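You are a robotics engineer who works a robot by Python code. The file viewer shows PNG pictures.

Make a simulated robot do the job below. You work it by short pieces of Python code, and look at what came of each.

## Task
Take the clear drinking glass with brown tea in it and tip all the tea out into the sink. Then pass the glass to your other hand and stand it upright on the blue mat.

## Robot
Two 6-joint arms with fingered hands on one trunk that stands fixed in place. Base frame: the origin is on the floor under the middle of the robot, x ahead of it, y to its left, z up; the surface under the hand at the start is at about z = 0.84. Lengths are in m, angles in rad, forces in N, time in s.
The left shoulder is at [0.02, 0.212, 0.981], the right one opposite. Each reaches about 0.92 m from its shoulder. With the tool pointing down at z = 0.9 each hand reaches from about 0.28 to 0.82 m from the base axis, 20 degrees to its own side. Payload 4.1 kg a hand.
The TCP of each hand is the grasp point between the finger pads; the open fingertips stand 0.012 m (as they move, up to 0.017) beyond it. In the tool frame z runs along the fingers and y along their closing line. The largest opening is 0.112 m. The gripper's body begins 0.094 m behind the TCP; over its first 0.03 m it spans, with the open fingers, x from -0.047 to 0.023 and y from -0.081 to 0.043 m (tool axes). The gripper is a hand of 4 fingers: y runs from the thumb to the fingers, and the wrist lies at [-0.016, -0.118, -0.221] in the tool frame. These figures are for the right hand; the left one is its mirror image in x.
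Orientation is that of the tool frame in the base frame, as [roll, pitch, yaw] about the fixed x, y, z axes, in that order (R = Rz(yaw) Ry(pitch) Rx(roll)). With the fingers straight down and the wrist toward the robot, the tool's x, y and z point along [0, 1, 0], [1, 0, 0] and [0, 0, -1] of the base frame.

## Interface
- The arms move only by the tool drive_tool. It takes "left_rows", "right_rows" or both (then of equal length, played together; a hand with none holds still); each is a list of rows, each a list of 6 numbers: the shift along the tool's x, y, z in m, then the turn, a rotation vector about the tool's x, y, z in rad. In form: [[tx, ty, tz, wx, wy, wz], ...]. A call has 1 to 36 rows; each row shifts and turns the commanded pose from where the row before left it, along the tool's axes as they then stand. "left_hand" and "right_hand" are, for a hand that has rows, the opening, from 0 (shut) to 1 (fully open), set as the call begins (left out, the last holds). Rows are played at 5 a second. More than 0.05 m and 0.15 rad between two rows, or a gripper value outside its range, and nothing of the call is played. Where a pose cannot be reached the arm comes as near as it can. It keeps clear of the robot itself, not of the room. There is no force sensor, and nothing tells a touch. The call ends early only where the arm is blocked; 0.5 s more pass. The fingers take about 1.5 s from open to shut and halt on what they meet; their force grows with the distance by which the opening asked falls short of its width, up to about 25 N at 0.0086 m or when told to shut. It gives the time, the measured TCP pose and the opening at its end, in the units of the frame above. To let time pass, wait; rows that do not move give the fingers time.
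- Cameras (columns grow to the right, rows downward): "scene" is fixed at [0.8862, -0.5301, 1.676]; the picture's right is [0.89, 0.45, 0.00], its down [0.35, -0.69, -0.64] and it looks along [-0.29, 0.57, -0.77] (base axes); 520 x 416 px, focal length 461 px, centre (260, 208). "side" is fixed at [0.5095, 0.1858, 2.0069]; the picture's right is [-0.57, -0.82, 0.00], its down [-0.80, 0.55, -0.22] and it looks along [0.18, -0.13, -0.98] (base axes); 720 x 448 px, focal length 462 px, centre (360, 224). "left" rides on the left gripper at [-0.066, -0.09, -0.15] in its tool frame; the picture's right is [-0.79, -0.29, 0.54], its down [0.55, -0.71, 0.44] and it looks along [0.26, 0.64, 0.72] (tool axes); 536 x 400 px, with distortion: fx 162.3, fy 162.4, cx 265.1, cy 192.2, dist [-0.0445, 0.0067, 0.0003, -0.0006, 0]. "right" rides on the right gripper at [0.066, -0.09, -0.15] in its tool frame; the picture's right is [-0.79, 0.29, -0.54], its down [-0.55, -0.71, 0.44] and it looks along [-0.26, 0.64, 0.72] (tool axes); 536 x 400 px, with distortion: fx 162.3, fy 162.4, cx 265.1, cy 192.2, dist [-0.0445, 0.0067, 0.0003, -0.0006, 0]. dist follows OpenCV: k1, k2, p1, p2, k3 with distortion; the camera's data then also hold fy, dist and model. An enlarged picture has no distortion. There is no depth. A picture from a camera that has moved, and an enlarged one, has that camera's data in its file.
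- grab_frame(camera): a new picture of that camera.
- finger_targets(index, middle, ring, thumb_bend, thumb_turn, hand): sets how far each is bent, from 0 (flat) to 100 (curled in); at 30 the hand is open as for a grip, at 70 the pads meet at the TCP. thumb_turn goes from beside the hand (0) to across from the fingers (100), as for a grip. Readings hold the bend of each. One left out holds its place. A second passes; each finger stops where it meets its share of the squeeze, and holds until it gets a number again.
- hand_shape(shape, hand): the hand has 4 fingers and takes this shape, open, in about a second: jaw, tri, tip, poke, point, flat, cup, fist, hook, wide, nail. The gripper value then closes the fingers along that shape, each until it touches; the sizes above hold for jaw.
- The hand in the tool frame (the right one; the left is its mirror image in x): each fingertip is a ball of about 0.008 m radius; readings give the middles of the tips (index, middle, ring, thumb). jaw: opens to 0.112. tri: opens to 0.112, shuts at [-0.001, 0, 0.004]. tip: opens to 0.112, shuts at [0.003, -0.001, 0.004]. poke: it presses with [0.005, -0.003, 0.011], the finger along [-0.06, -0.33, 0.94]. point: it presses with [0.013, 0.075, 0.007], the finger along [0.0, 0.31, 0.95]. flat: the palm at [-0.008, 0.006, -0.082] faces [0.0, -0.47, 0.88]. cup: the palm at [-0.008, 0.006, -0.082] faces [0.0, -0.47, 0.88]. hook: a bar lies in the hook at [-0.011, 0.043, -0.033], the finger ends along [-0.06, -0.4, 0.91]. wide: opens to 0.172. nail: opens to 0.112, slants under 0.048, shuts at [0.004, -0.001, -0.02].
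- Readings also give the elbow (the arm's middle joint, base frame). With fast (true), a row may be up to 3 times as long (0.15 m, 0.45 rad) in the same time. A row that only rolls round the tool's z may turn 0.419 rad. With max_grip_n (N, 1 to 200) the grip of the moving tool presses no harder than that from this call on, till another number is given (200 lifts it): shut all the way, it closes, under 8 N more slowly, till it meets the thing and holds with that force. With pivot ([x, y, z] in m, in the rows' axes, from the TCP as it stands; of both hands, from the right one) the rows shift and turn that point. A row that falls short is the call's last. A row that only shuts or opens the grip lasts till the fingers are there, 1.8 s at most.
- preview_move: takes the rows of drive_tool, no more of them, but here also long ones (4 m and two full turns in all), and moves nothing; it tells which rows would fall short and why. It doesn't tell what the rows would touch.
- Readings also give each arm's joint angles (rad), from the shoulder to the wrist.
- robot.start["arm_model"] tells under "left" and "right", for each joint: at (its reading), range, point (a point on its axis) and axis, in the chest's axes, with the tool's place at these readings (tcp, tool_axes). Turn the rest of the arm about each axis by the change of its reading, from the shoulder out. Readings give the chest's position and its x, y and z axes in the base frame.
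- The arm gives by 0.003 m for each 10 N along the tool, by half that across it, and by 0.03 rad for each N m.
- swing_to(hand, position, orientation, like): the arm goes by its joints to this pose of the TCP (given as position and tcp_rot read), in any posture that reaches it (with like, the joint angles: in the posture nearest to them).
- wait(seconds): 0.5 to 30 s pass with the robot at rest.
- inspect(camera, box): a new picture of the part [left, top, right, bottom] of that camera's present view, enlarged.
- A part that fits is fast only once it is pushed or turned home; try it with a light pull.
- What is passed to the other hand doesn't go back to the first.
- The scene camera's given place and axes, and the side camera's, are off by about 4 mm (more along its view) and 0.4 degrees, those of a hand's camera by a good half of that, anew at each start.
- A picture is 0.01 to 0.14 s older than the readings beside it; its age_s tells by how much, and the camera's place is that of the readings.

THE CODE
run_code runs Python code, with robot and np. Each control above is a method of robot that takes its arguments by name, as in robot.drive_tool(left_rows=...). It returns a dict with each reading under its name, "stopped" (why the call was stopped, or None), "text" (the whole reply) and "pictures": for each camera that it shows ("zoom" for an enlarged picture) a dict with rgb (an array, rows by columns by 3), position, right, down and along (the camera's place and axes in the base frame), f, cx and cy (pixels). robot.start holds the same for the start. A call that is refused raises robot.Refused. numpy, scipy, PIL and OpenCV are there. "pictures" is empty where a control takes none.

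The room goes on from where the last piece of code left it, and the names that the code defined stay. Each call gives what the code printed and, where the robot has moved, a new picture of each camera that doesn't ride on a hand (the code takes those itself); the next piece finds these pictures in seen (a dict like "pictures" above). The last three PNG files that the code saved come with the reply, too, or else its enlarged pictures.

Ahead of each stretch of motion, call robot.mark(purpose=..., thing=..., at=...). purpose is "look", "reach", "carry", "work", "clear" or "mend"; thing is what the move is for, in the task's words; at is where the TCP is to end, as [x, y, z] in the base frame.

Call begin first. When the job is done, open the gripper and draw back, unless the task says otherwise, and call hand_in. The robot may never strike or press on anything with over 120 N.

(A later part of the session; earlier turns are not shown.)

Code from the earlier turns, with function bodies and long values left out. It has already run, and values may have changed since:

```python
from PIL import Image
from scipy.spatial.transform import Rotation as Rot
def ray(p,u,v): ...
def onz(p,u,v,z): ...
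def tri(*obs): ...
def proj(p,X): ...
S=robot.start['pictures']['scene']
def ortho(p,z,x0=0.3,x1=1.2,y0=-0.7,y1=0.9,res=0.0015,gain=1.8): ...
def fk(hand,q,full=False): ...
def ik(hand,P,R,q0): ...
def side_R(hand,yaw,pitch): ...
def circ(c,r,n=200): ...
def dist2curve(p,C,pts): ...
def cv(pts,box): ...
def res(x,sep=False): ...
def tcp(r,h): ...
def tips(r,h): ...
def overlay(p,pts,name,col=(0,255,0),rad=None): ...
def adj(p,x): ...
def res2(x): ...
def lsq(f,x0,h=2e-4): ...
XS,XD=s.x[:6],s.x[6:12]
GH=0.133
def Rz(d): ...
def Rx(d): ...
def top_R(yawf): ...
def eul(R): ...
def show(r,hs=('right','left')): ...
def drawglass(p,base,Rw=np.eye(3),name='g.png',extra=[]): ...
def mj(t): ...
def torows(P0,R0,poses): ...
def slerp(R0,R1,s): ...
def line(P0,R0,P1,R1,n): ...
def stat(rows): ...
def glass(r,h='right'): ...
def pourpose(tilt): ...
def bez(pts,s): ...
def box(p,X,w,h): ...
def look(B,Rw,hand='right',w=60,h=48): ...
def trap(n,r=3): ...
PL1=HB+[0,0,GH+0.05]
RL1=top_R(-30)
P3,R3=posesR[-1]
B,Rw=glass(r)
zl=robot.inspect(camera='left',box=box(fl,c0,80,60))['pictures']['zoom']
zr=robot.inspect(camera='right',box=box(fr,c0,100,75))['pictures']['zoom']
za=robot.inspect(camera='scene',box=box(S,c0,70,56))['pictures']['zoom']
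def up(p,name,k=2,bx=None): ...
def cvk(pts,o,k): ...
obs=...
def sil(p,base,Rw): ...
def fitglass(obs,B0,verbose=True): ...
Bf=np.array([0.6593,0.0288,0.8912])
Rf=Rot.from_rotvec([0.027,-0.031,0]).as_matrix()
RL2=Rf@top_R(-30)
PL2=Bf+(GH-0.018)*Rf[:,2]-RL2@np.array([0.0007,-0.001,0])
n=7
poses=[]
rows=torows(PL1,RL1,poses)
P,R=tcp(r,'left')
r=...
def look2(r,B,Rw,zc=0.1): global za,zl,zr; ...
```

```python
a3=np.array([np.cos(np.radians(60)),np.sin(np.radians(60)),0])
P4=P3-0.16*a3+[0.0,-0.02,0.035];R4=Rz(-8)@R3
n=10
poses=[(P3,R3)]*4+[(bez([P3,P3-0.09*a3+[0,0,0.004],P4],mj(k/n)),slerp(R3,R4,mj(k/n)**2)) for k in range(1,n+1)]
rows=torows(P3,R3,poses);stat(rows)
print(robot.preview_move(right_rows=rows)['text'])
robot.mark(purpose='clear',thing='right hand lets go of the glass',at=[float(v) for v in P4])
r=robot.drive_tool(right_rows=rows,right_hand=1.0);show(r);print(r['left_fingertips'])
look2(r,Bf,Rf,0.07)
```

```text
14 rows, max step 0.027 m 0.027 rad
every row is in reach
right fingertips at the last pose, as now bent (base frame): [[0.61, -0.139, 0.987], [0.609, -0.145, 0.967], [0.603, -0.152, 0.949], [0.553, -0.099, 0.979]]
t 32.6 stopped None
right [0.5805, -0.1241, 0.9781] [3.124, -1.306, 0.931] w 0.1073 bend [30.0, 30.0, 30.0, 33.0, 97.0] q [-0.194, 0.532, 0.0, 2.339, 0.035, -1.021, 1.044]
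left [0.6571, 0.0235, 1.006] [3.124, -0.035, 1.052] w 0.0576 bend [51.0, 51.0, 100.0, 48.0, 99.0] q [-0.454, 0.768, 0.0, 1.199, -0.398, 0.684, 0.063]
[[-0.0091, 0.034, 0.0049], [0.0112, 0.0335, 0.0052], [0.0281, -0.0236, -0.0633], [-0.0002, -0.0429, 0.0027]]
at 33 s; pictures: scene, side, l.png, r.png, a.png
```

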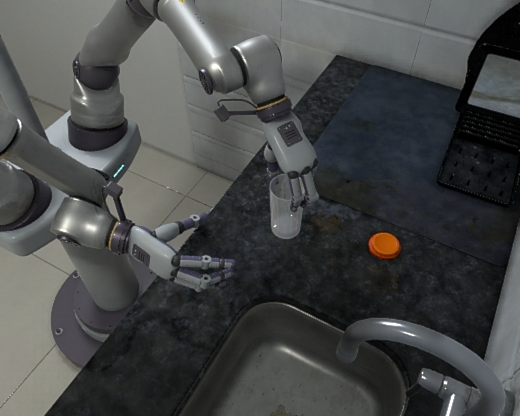

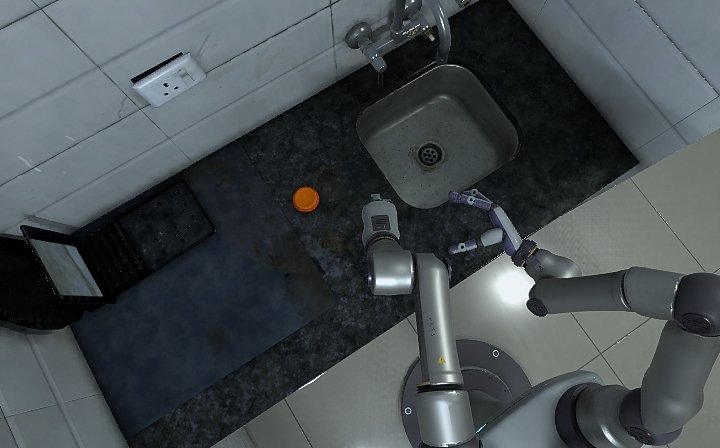

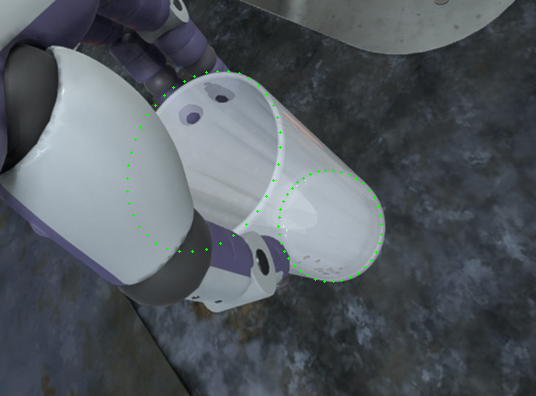

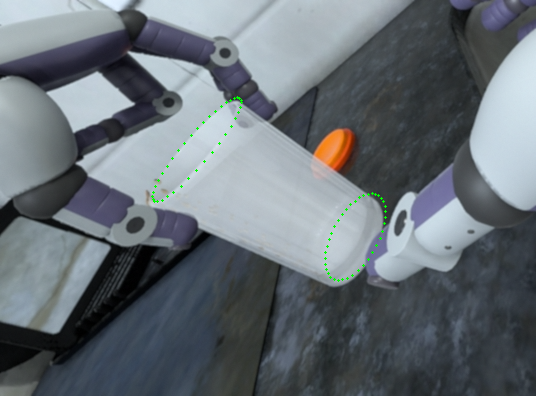

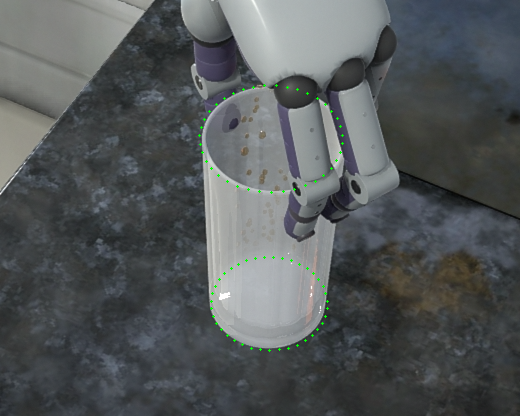

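```python
up(zl,'l.png',3,(130,50,410,310));up(za,'a.png',3,(180,70,360,370))
m=robot.inspect(camera='scene',box=[275,90,435,218])['pictures']['zoom']
fr=robot.grab_frame(camera='right')['pictures']['right']
fl=robot.grab_frame(camera='left')['pictures']['left']
m2=robot.inspect(camera='scene',box=[280,160,340,208])['pictures']['zoom']
Image.fromarray((255*(np.hstack([m['rgb'],m2['rgb']])/255.)**0.6).astype(np.uint8)).save('m.png')
```

```text
at 33 s; pictures: l.png, a.png, m.png
```

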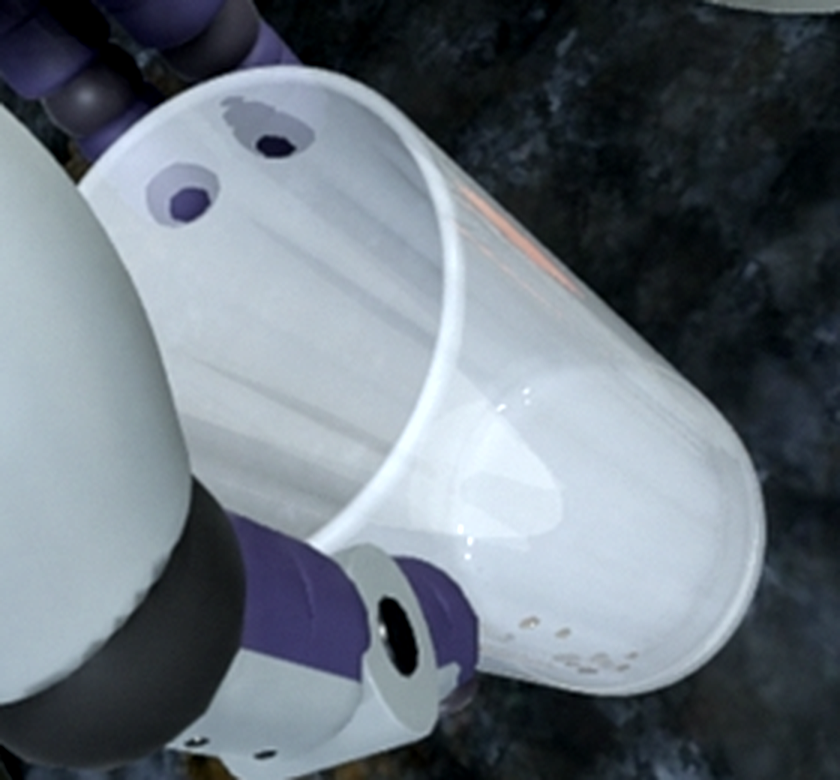

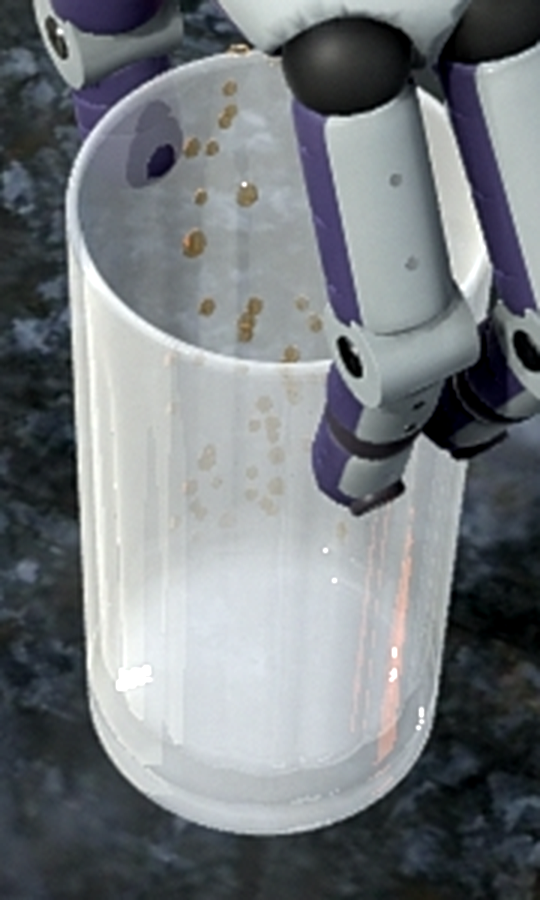

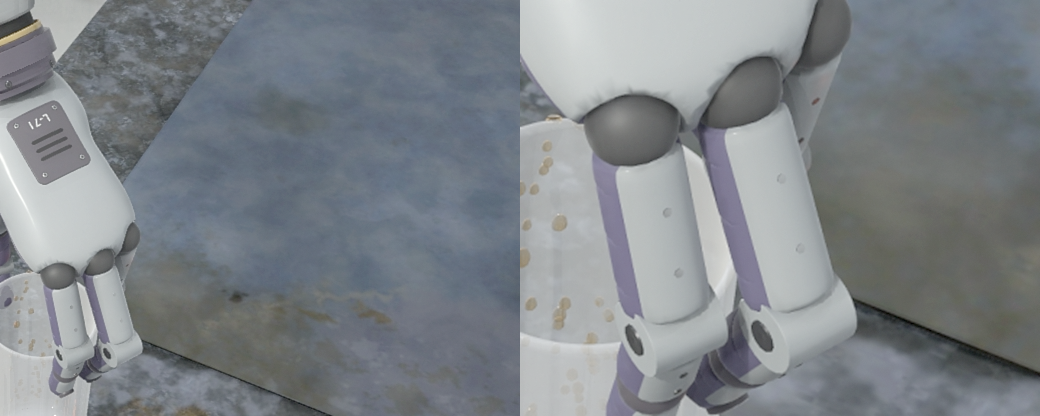

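```python
obs=[(zl,cvk([(280,66),(190,88),(120,140),(370,92),(440,165),(465,280),(440,400),(385,495)],(130,50),3),
        cvk([(745,450),(766,540),(745,620),(690,675),(620,695)],(130,50),3),cvk([(500,208),(650,343),(490,675),(560,689)],(130,50),3)),
     (adj(za,XS),cvk([(200,55),(120,95),(66,200),(200,357),(300,371)],(180,70),3),cvk([(100,750),(170,812),(270,835),(360,808),(420,752)],(180,70),3),cvk([(73,400),(85,620),(462,500),(447,640)],(180,70),3))]
Bg,Rgl=fitglass(obs,Bf)
for o in obs: fitglass([o],Bf)
P,R=tcp(r,'left');gbL=R.T@(Bg-P);gRL=R.T@Rgl;print(gbL,gRL[:,2])
MB=np.array([0.71,0.36,0.842])
ax=Rgl[:,2];v=np.cross(ax,[0,0,1]);Rfix=Rot.from_rotvec(v/np.linalg.norm(v)*np.arcsin(np.linalg.norm(v))).as_matrix()
RL3=Rz(35)@Rfix@RL2
PL3=MB+[0,0,0.006]-RL3@gbL;print(PL3,RL3@gRL[:,2])
n=18
poses=[(bez([PL2,PL2+[0.01,0.10,0.0],PL3+[0,-0.02,0.055],PL3+[0,0,0.045],PL3],mj(k/n)),slerp(RL2,RL3,mj(min(1,k/14)))) for k in range(1,n+1)]
rows=torows(PL2,RL2,poses);stat(rows)
print(np.array([p+R@gbL for p,R in poses]))
print(robot.preview_move(left_rows=rows)['text']);print(ik('left',PL3,RL3,r['left_joint angles']))
```

```text
base [0.6578 0.0292 0.8892] axis [-0.0174 -0.0275  0.9995] rim [0.6554 0.0255 1.0221] cam [-0.      0.001   0.0008  0.     -0.001  -0.0008] res 0.5856204065111301
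base [0.6578 0.028  0.889 ] axis [-0.0215 -0.0252  0.9995] rim [0.655  0.0247 1.0219] cam [ 0.  0. -0.] res 0.371587854996637
base [0.6592 0.0254 0.8976] axis [-0.0032 -0.0365  0.9993] rim [0.6588 0.0205 1.0305] cam [-0.  0.  0.] res 0.3276715844172888
[ 0.0012 -0.0043  0.1169] [ 0.0025  0.0161 -0.9999]
[0.713  0.3584 0.9649] [ 0.0044 -0.0035  1.    ]
18 rows, max step 0.041 m 0.065 rad
[[0.657  0.0345 0.8893]
 [0.6581 0.0452 0.8894]
 [0.6602 0.0634 0.8897]
 [0.6638 0.0892 0.8903]
 [0.6687 0.1219 0.8912]
 [0.675  0.1597 0.8923]
 [0.682  0.1998 0.8932]
 [0.689  0.2392 0.8935]
 [0.6955 0.2748 0.8928]
 [0.7008 0.3044 0.8906]
 [0.7048 0.3269 0.8868]
 [0.7074 0.3423 0.8815]
 [0.7089 0.3518 0.8748]
 [0.7097 0.3568 0.8675]
 [0.7099 0.3591 0.8602]
 [0.71   0.3598 0.8539]
 [0.71   0.36   0.8496]
 [0.71   0.36   0.848 ]]
every row is in reach
left fingertips at the last pose, as now bent (base frame): [[0.748, 0.352, 0.961], [0.746, 0.372, 0.961], [0.686, 0.383, 1.028], [0.671, 0.354, 0.962]]
(array([ 0.0292,  0.768 ,  0.    ,  1.0279, -0.4978,  0.7017,  0.2124]), np.float64(2.170032360725069e-09))
at 33 s; pictures: scene, side
```

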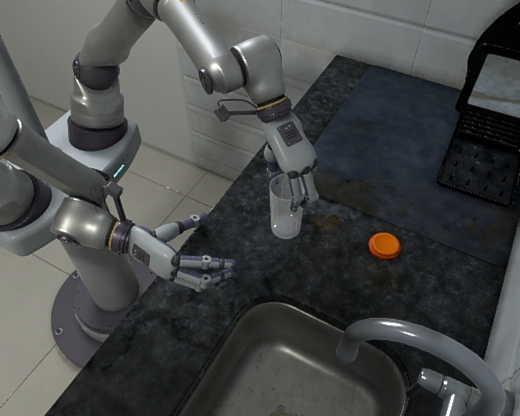

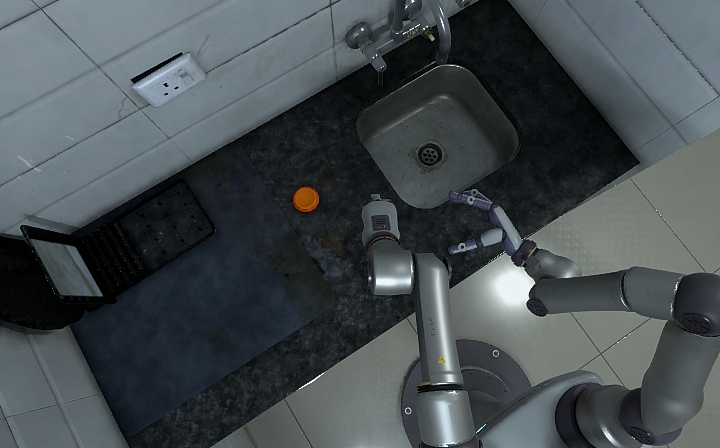

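```python
PL4=MB+[0,0,-0.002]-RL3@gbL
n=20
poses=[(bez([PL2,PL2+[0.01,0.10,0.0],PL4+[0,-0.02,0.06],PL4+[0,0,0.05],PL4+[0,0,0.012],PL4],mj(k/n)),slerp(RL2,RL3,mj(min(1,k/13)))) for k in range(1,n+1)]
rows=torows(PL2,RL2,poses);stat(rows)
print(np.array([p+R@gbL for p,R in poses])[8:])
robot.mark(purpose='carry',thing='glass, stood upright on the blue mat',at=[float(v) for v in PL4])
r=robot.drive_tool(left_rows=rows);show(r,['left']);print(PL4,eul(RL3));print(r['left_fingertips'])
P,R=tcp(r,'left');B,Rw=P+R@gbL,R@gRL;print(B,Rw[:,2])
fl=robot.grab_frame(camera='left')['pictures']['left']
zl=robot.inspect(camera='left',box=box(fl,B+[0,0,0.07],90,68))['pictures']['zoom']
za=robot.inspect(camera='scene',box=box(S,B+[0,0,0.07],55,44))['pictures']['zoom']
fr=robot.grab_frame(camera='right')['pictures']['right']
zr=robot.inspect(camera='right',box=box(fr,B+[0,0,0.07],50,38))['pictures']['zoom']
drawglass(zl,B,Rw,'l.png');drawglass(zr,B,Rw,'r.png');drawglass(adj(za,XS),B,Rw,'a.png')
```

```text
20 rows, max step 0.042 m 0.070 rad
[[0.6961 0.2792 0.8889]
 [0.7012 0.3075 0.8855]
 [0.7049 0.3287 0.8805]
 [0.7074 0.343  0.8743]
 [0.7088 0.3518 0.8673]
 [0.7096 0.3566 0.8603]
 [0.7099 0.3588 0.8538]
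 [0.71   0.3597 0.8485]
 [0.71   0.3599 0.8445]
 [0.71   0.36   0.8419]
 [0.71   0.36   0.8404]
 [0.71   0.36   0.84  ]]
t 36.7 stopped None
left [0.7144, 0.3578, 0.9621] [3.124, -0.002, 1.659] w 0.0575 bend [52.0, 52.0, 100.0, 48.0, 99.0] q [0.033, 0.768, 0.0, 1.047, -0.504, 0.679, 0.223]
[0.713  0.3584 0.9569] [3.1296329158108853, -0.0063755748417624325, 1.658290887864879]
[[-0.009, 0.0333, 0.0051], [0.0112, 0.0335, 0.0043], [0.0281, -0.0236, -0.0633], [-0.0002, -0.0429, 0.0027]]
[0.7121 0.359  0.8452] [-0.0016  0.0004  1.    ]
at 37 s; pictures: scene, side, l.png, r.png, a.png
```

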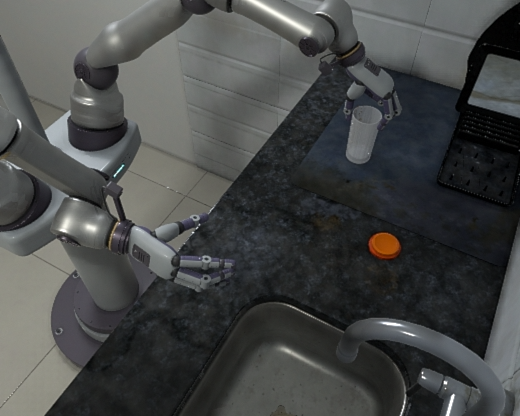

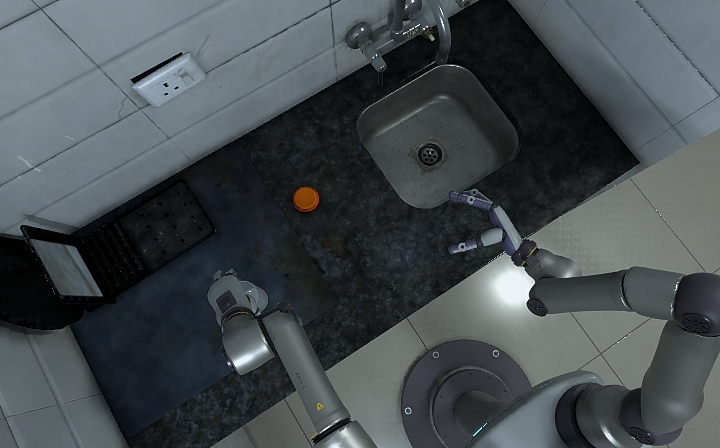

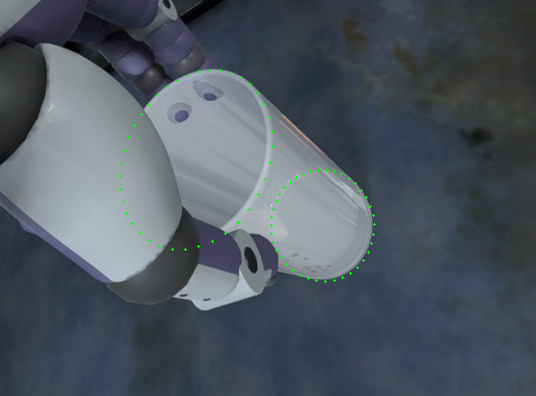

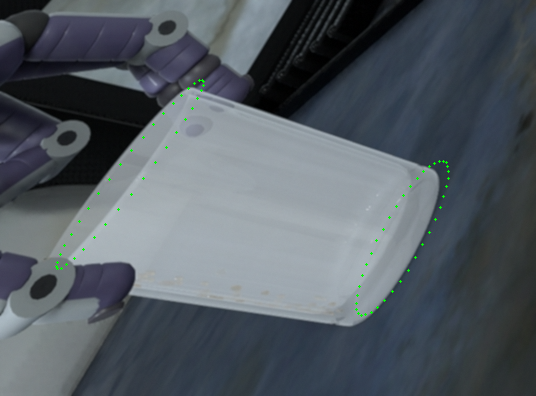

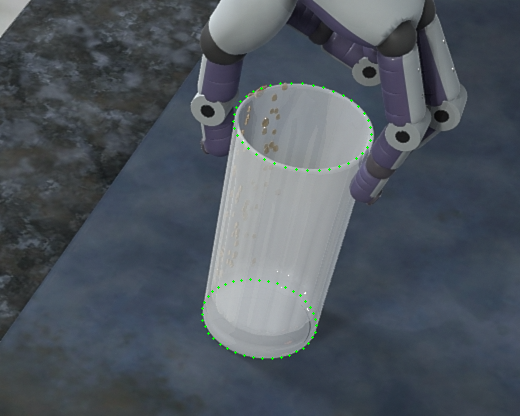

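```python
Pa=PL4+[0.0005,0,0.005]
PL5=np.array([0.59,0.32,1.10])
n=10
poses=[(Pa,RL3)]*5+[(bez([Pa,Pa+[0,0,0.07],Pa+[0,0,0.13],PL5],mj(k/n)),RL3) for k in range(1,n+1)]
rows=torows(PL4,RL3,poses);stat(rows);print(np.array([p for p,_ in poses])[5:])
print(robot.preview_move(left_rows=rows)['text'])
robot.mark(purpose='clear',thing='left hand lets go of the glass on the blue mat',at=[float(v) for v in PL5])
r=robot.drive_tool(left_rows=rows,left_hand=1.0);show(r)
za=robot.inspect(camera='scene',box=box(S,B+[0,0,0.07],55,44))['pictures']['zoom']
zb=robot.inspect(camera='side',box=[170,60,540,340])['pictures']['zoom']
fl=robot.grab_frame(camera='left')['pictures']['left']
zl=robot.inspect(camera='left',box=box(fl,B+[0,0,0.07],60,45))['pictures']['zoom']
drawglass(adj(za,XS),B,np.eye(3),'a.png');Image.fromarray((255*(zb['rgb']/255.)**0.7).astype(np.uint8)).save('b.png');Image.fromarray(zl['rgb']).save('l.png')
```

```text
15 rows, max step 0.032 m 0.000 rad
[[0.7135 0.3584 0.9678]
 [0.7134 0.3583 0.9834]
 [0.7123 0.358  1.0055]
 [0.7082 0.3567 1.0303]
 [0.6981 0.3536 1.0542]
 [0.6799 0.3479 1.074 ]
 [0.654  0.3399 1.0879]
 [0.6247 0.3308 1.0958]
 [0.6001 0.3231 1.0992]
 [0.59   0.32   1.1   ]]
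every row is in reach
left fingertips at the last pose, as now bent (base frame): [[0.624, 0.313, 1.096], [0.623, 0.333, 1.097], [0.564, 0.345, 1.163], [0.548, 0.316, 1.097]]
t 40.1 stopped None
right [0.5808, -0.1243, 0.9781] [3.124, -1.307, 0.931] w 0.1073 bend [30.0, 30.0, 30.0, 33.0, 97.0] q [-0.194, 0.532, 0.0, 2.339, 0.035, -1.021, 1.045]
left [0.5902, 0.319, 1.1004] [3.126, -0.004, 1.657] w 0.1073 bend [30.0, 30.0, 94.0, 33.0, 97.0] q [-0.141, 0.33, 0.0, 1.433, -0.595, 0.812, 0.396]
at 40 s; pictures: scene, side, a.png, b.png, l.png
```

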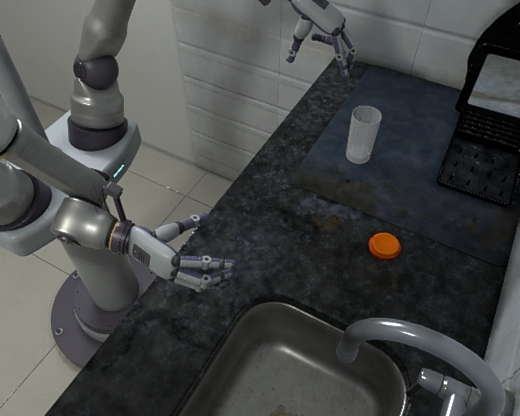

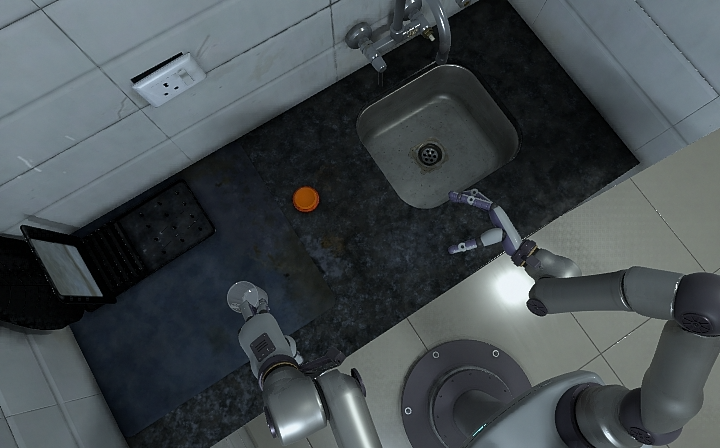

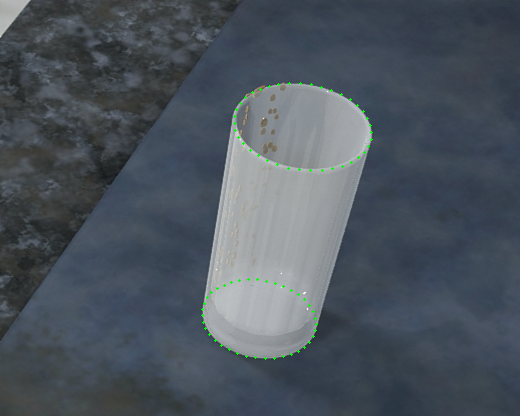

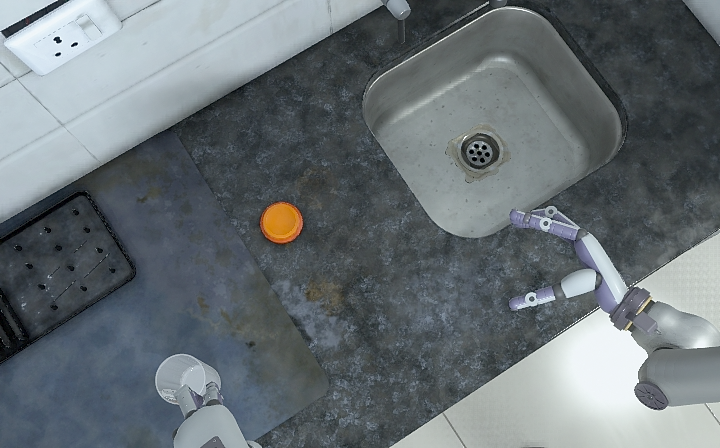

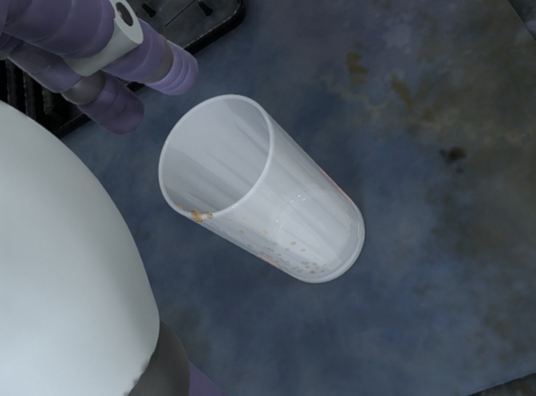

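Request:
hand_in()

```text
Handed in.
```

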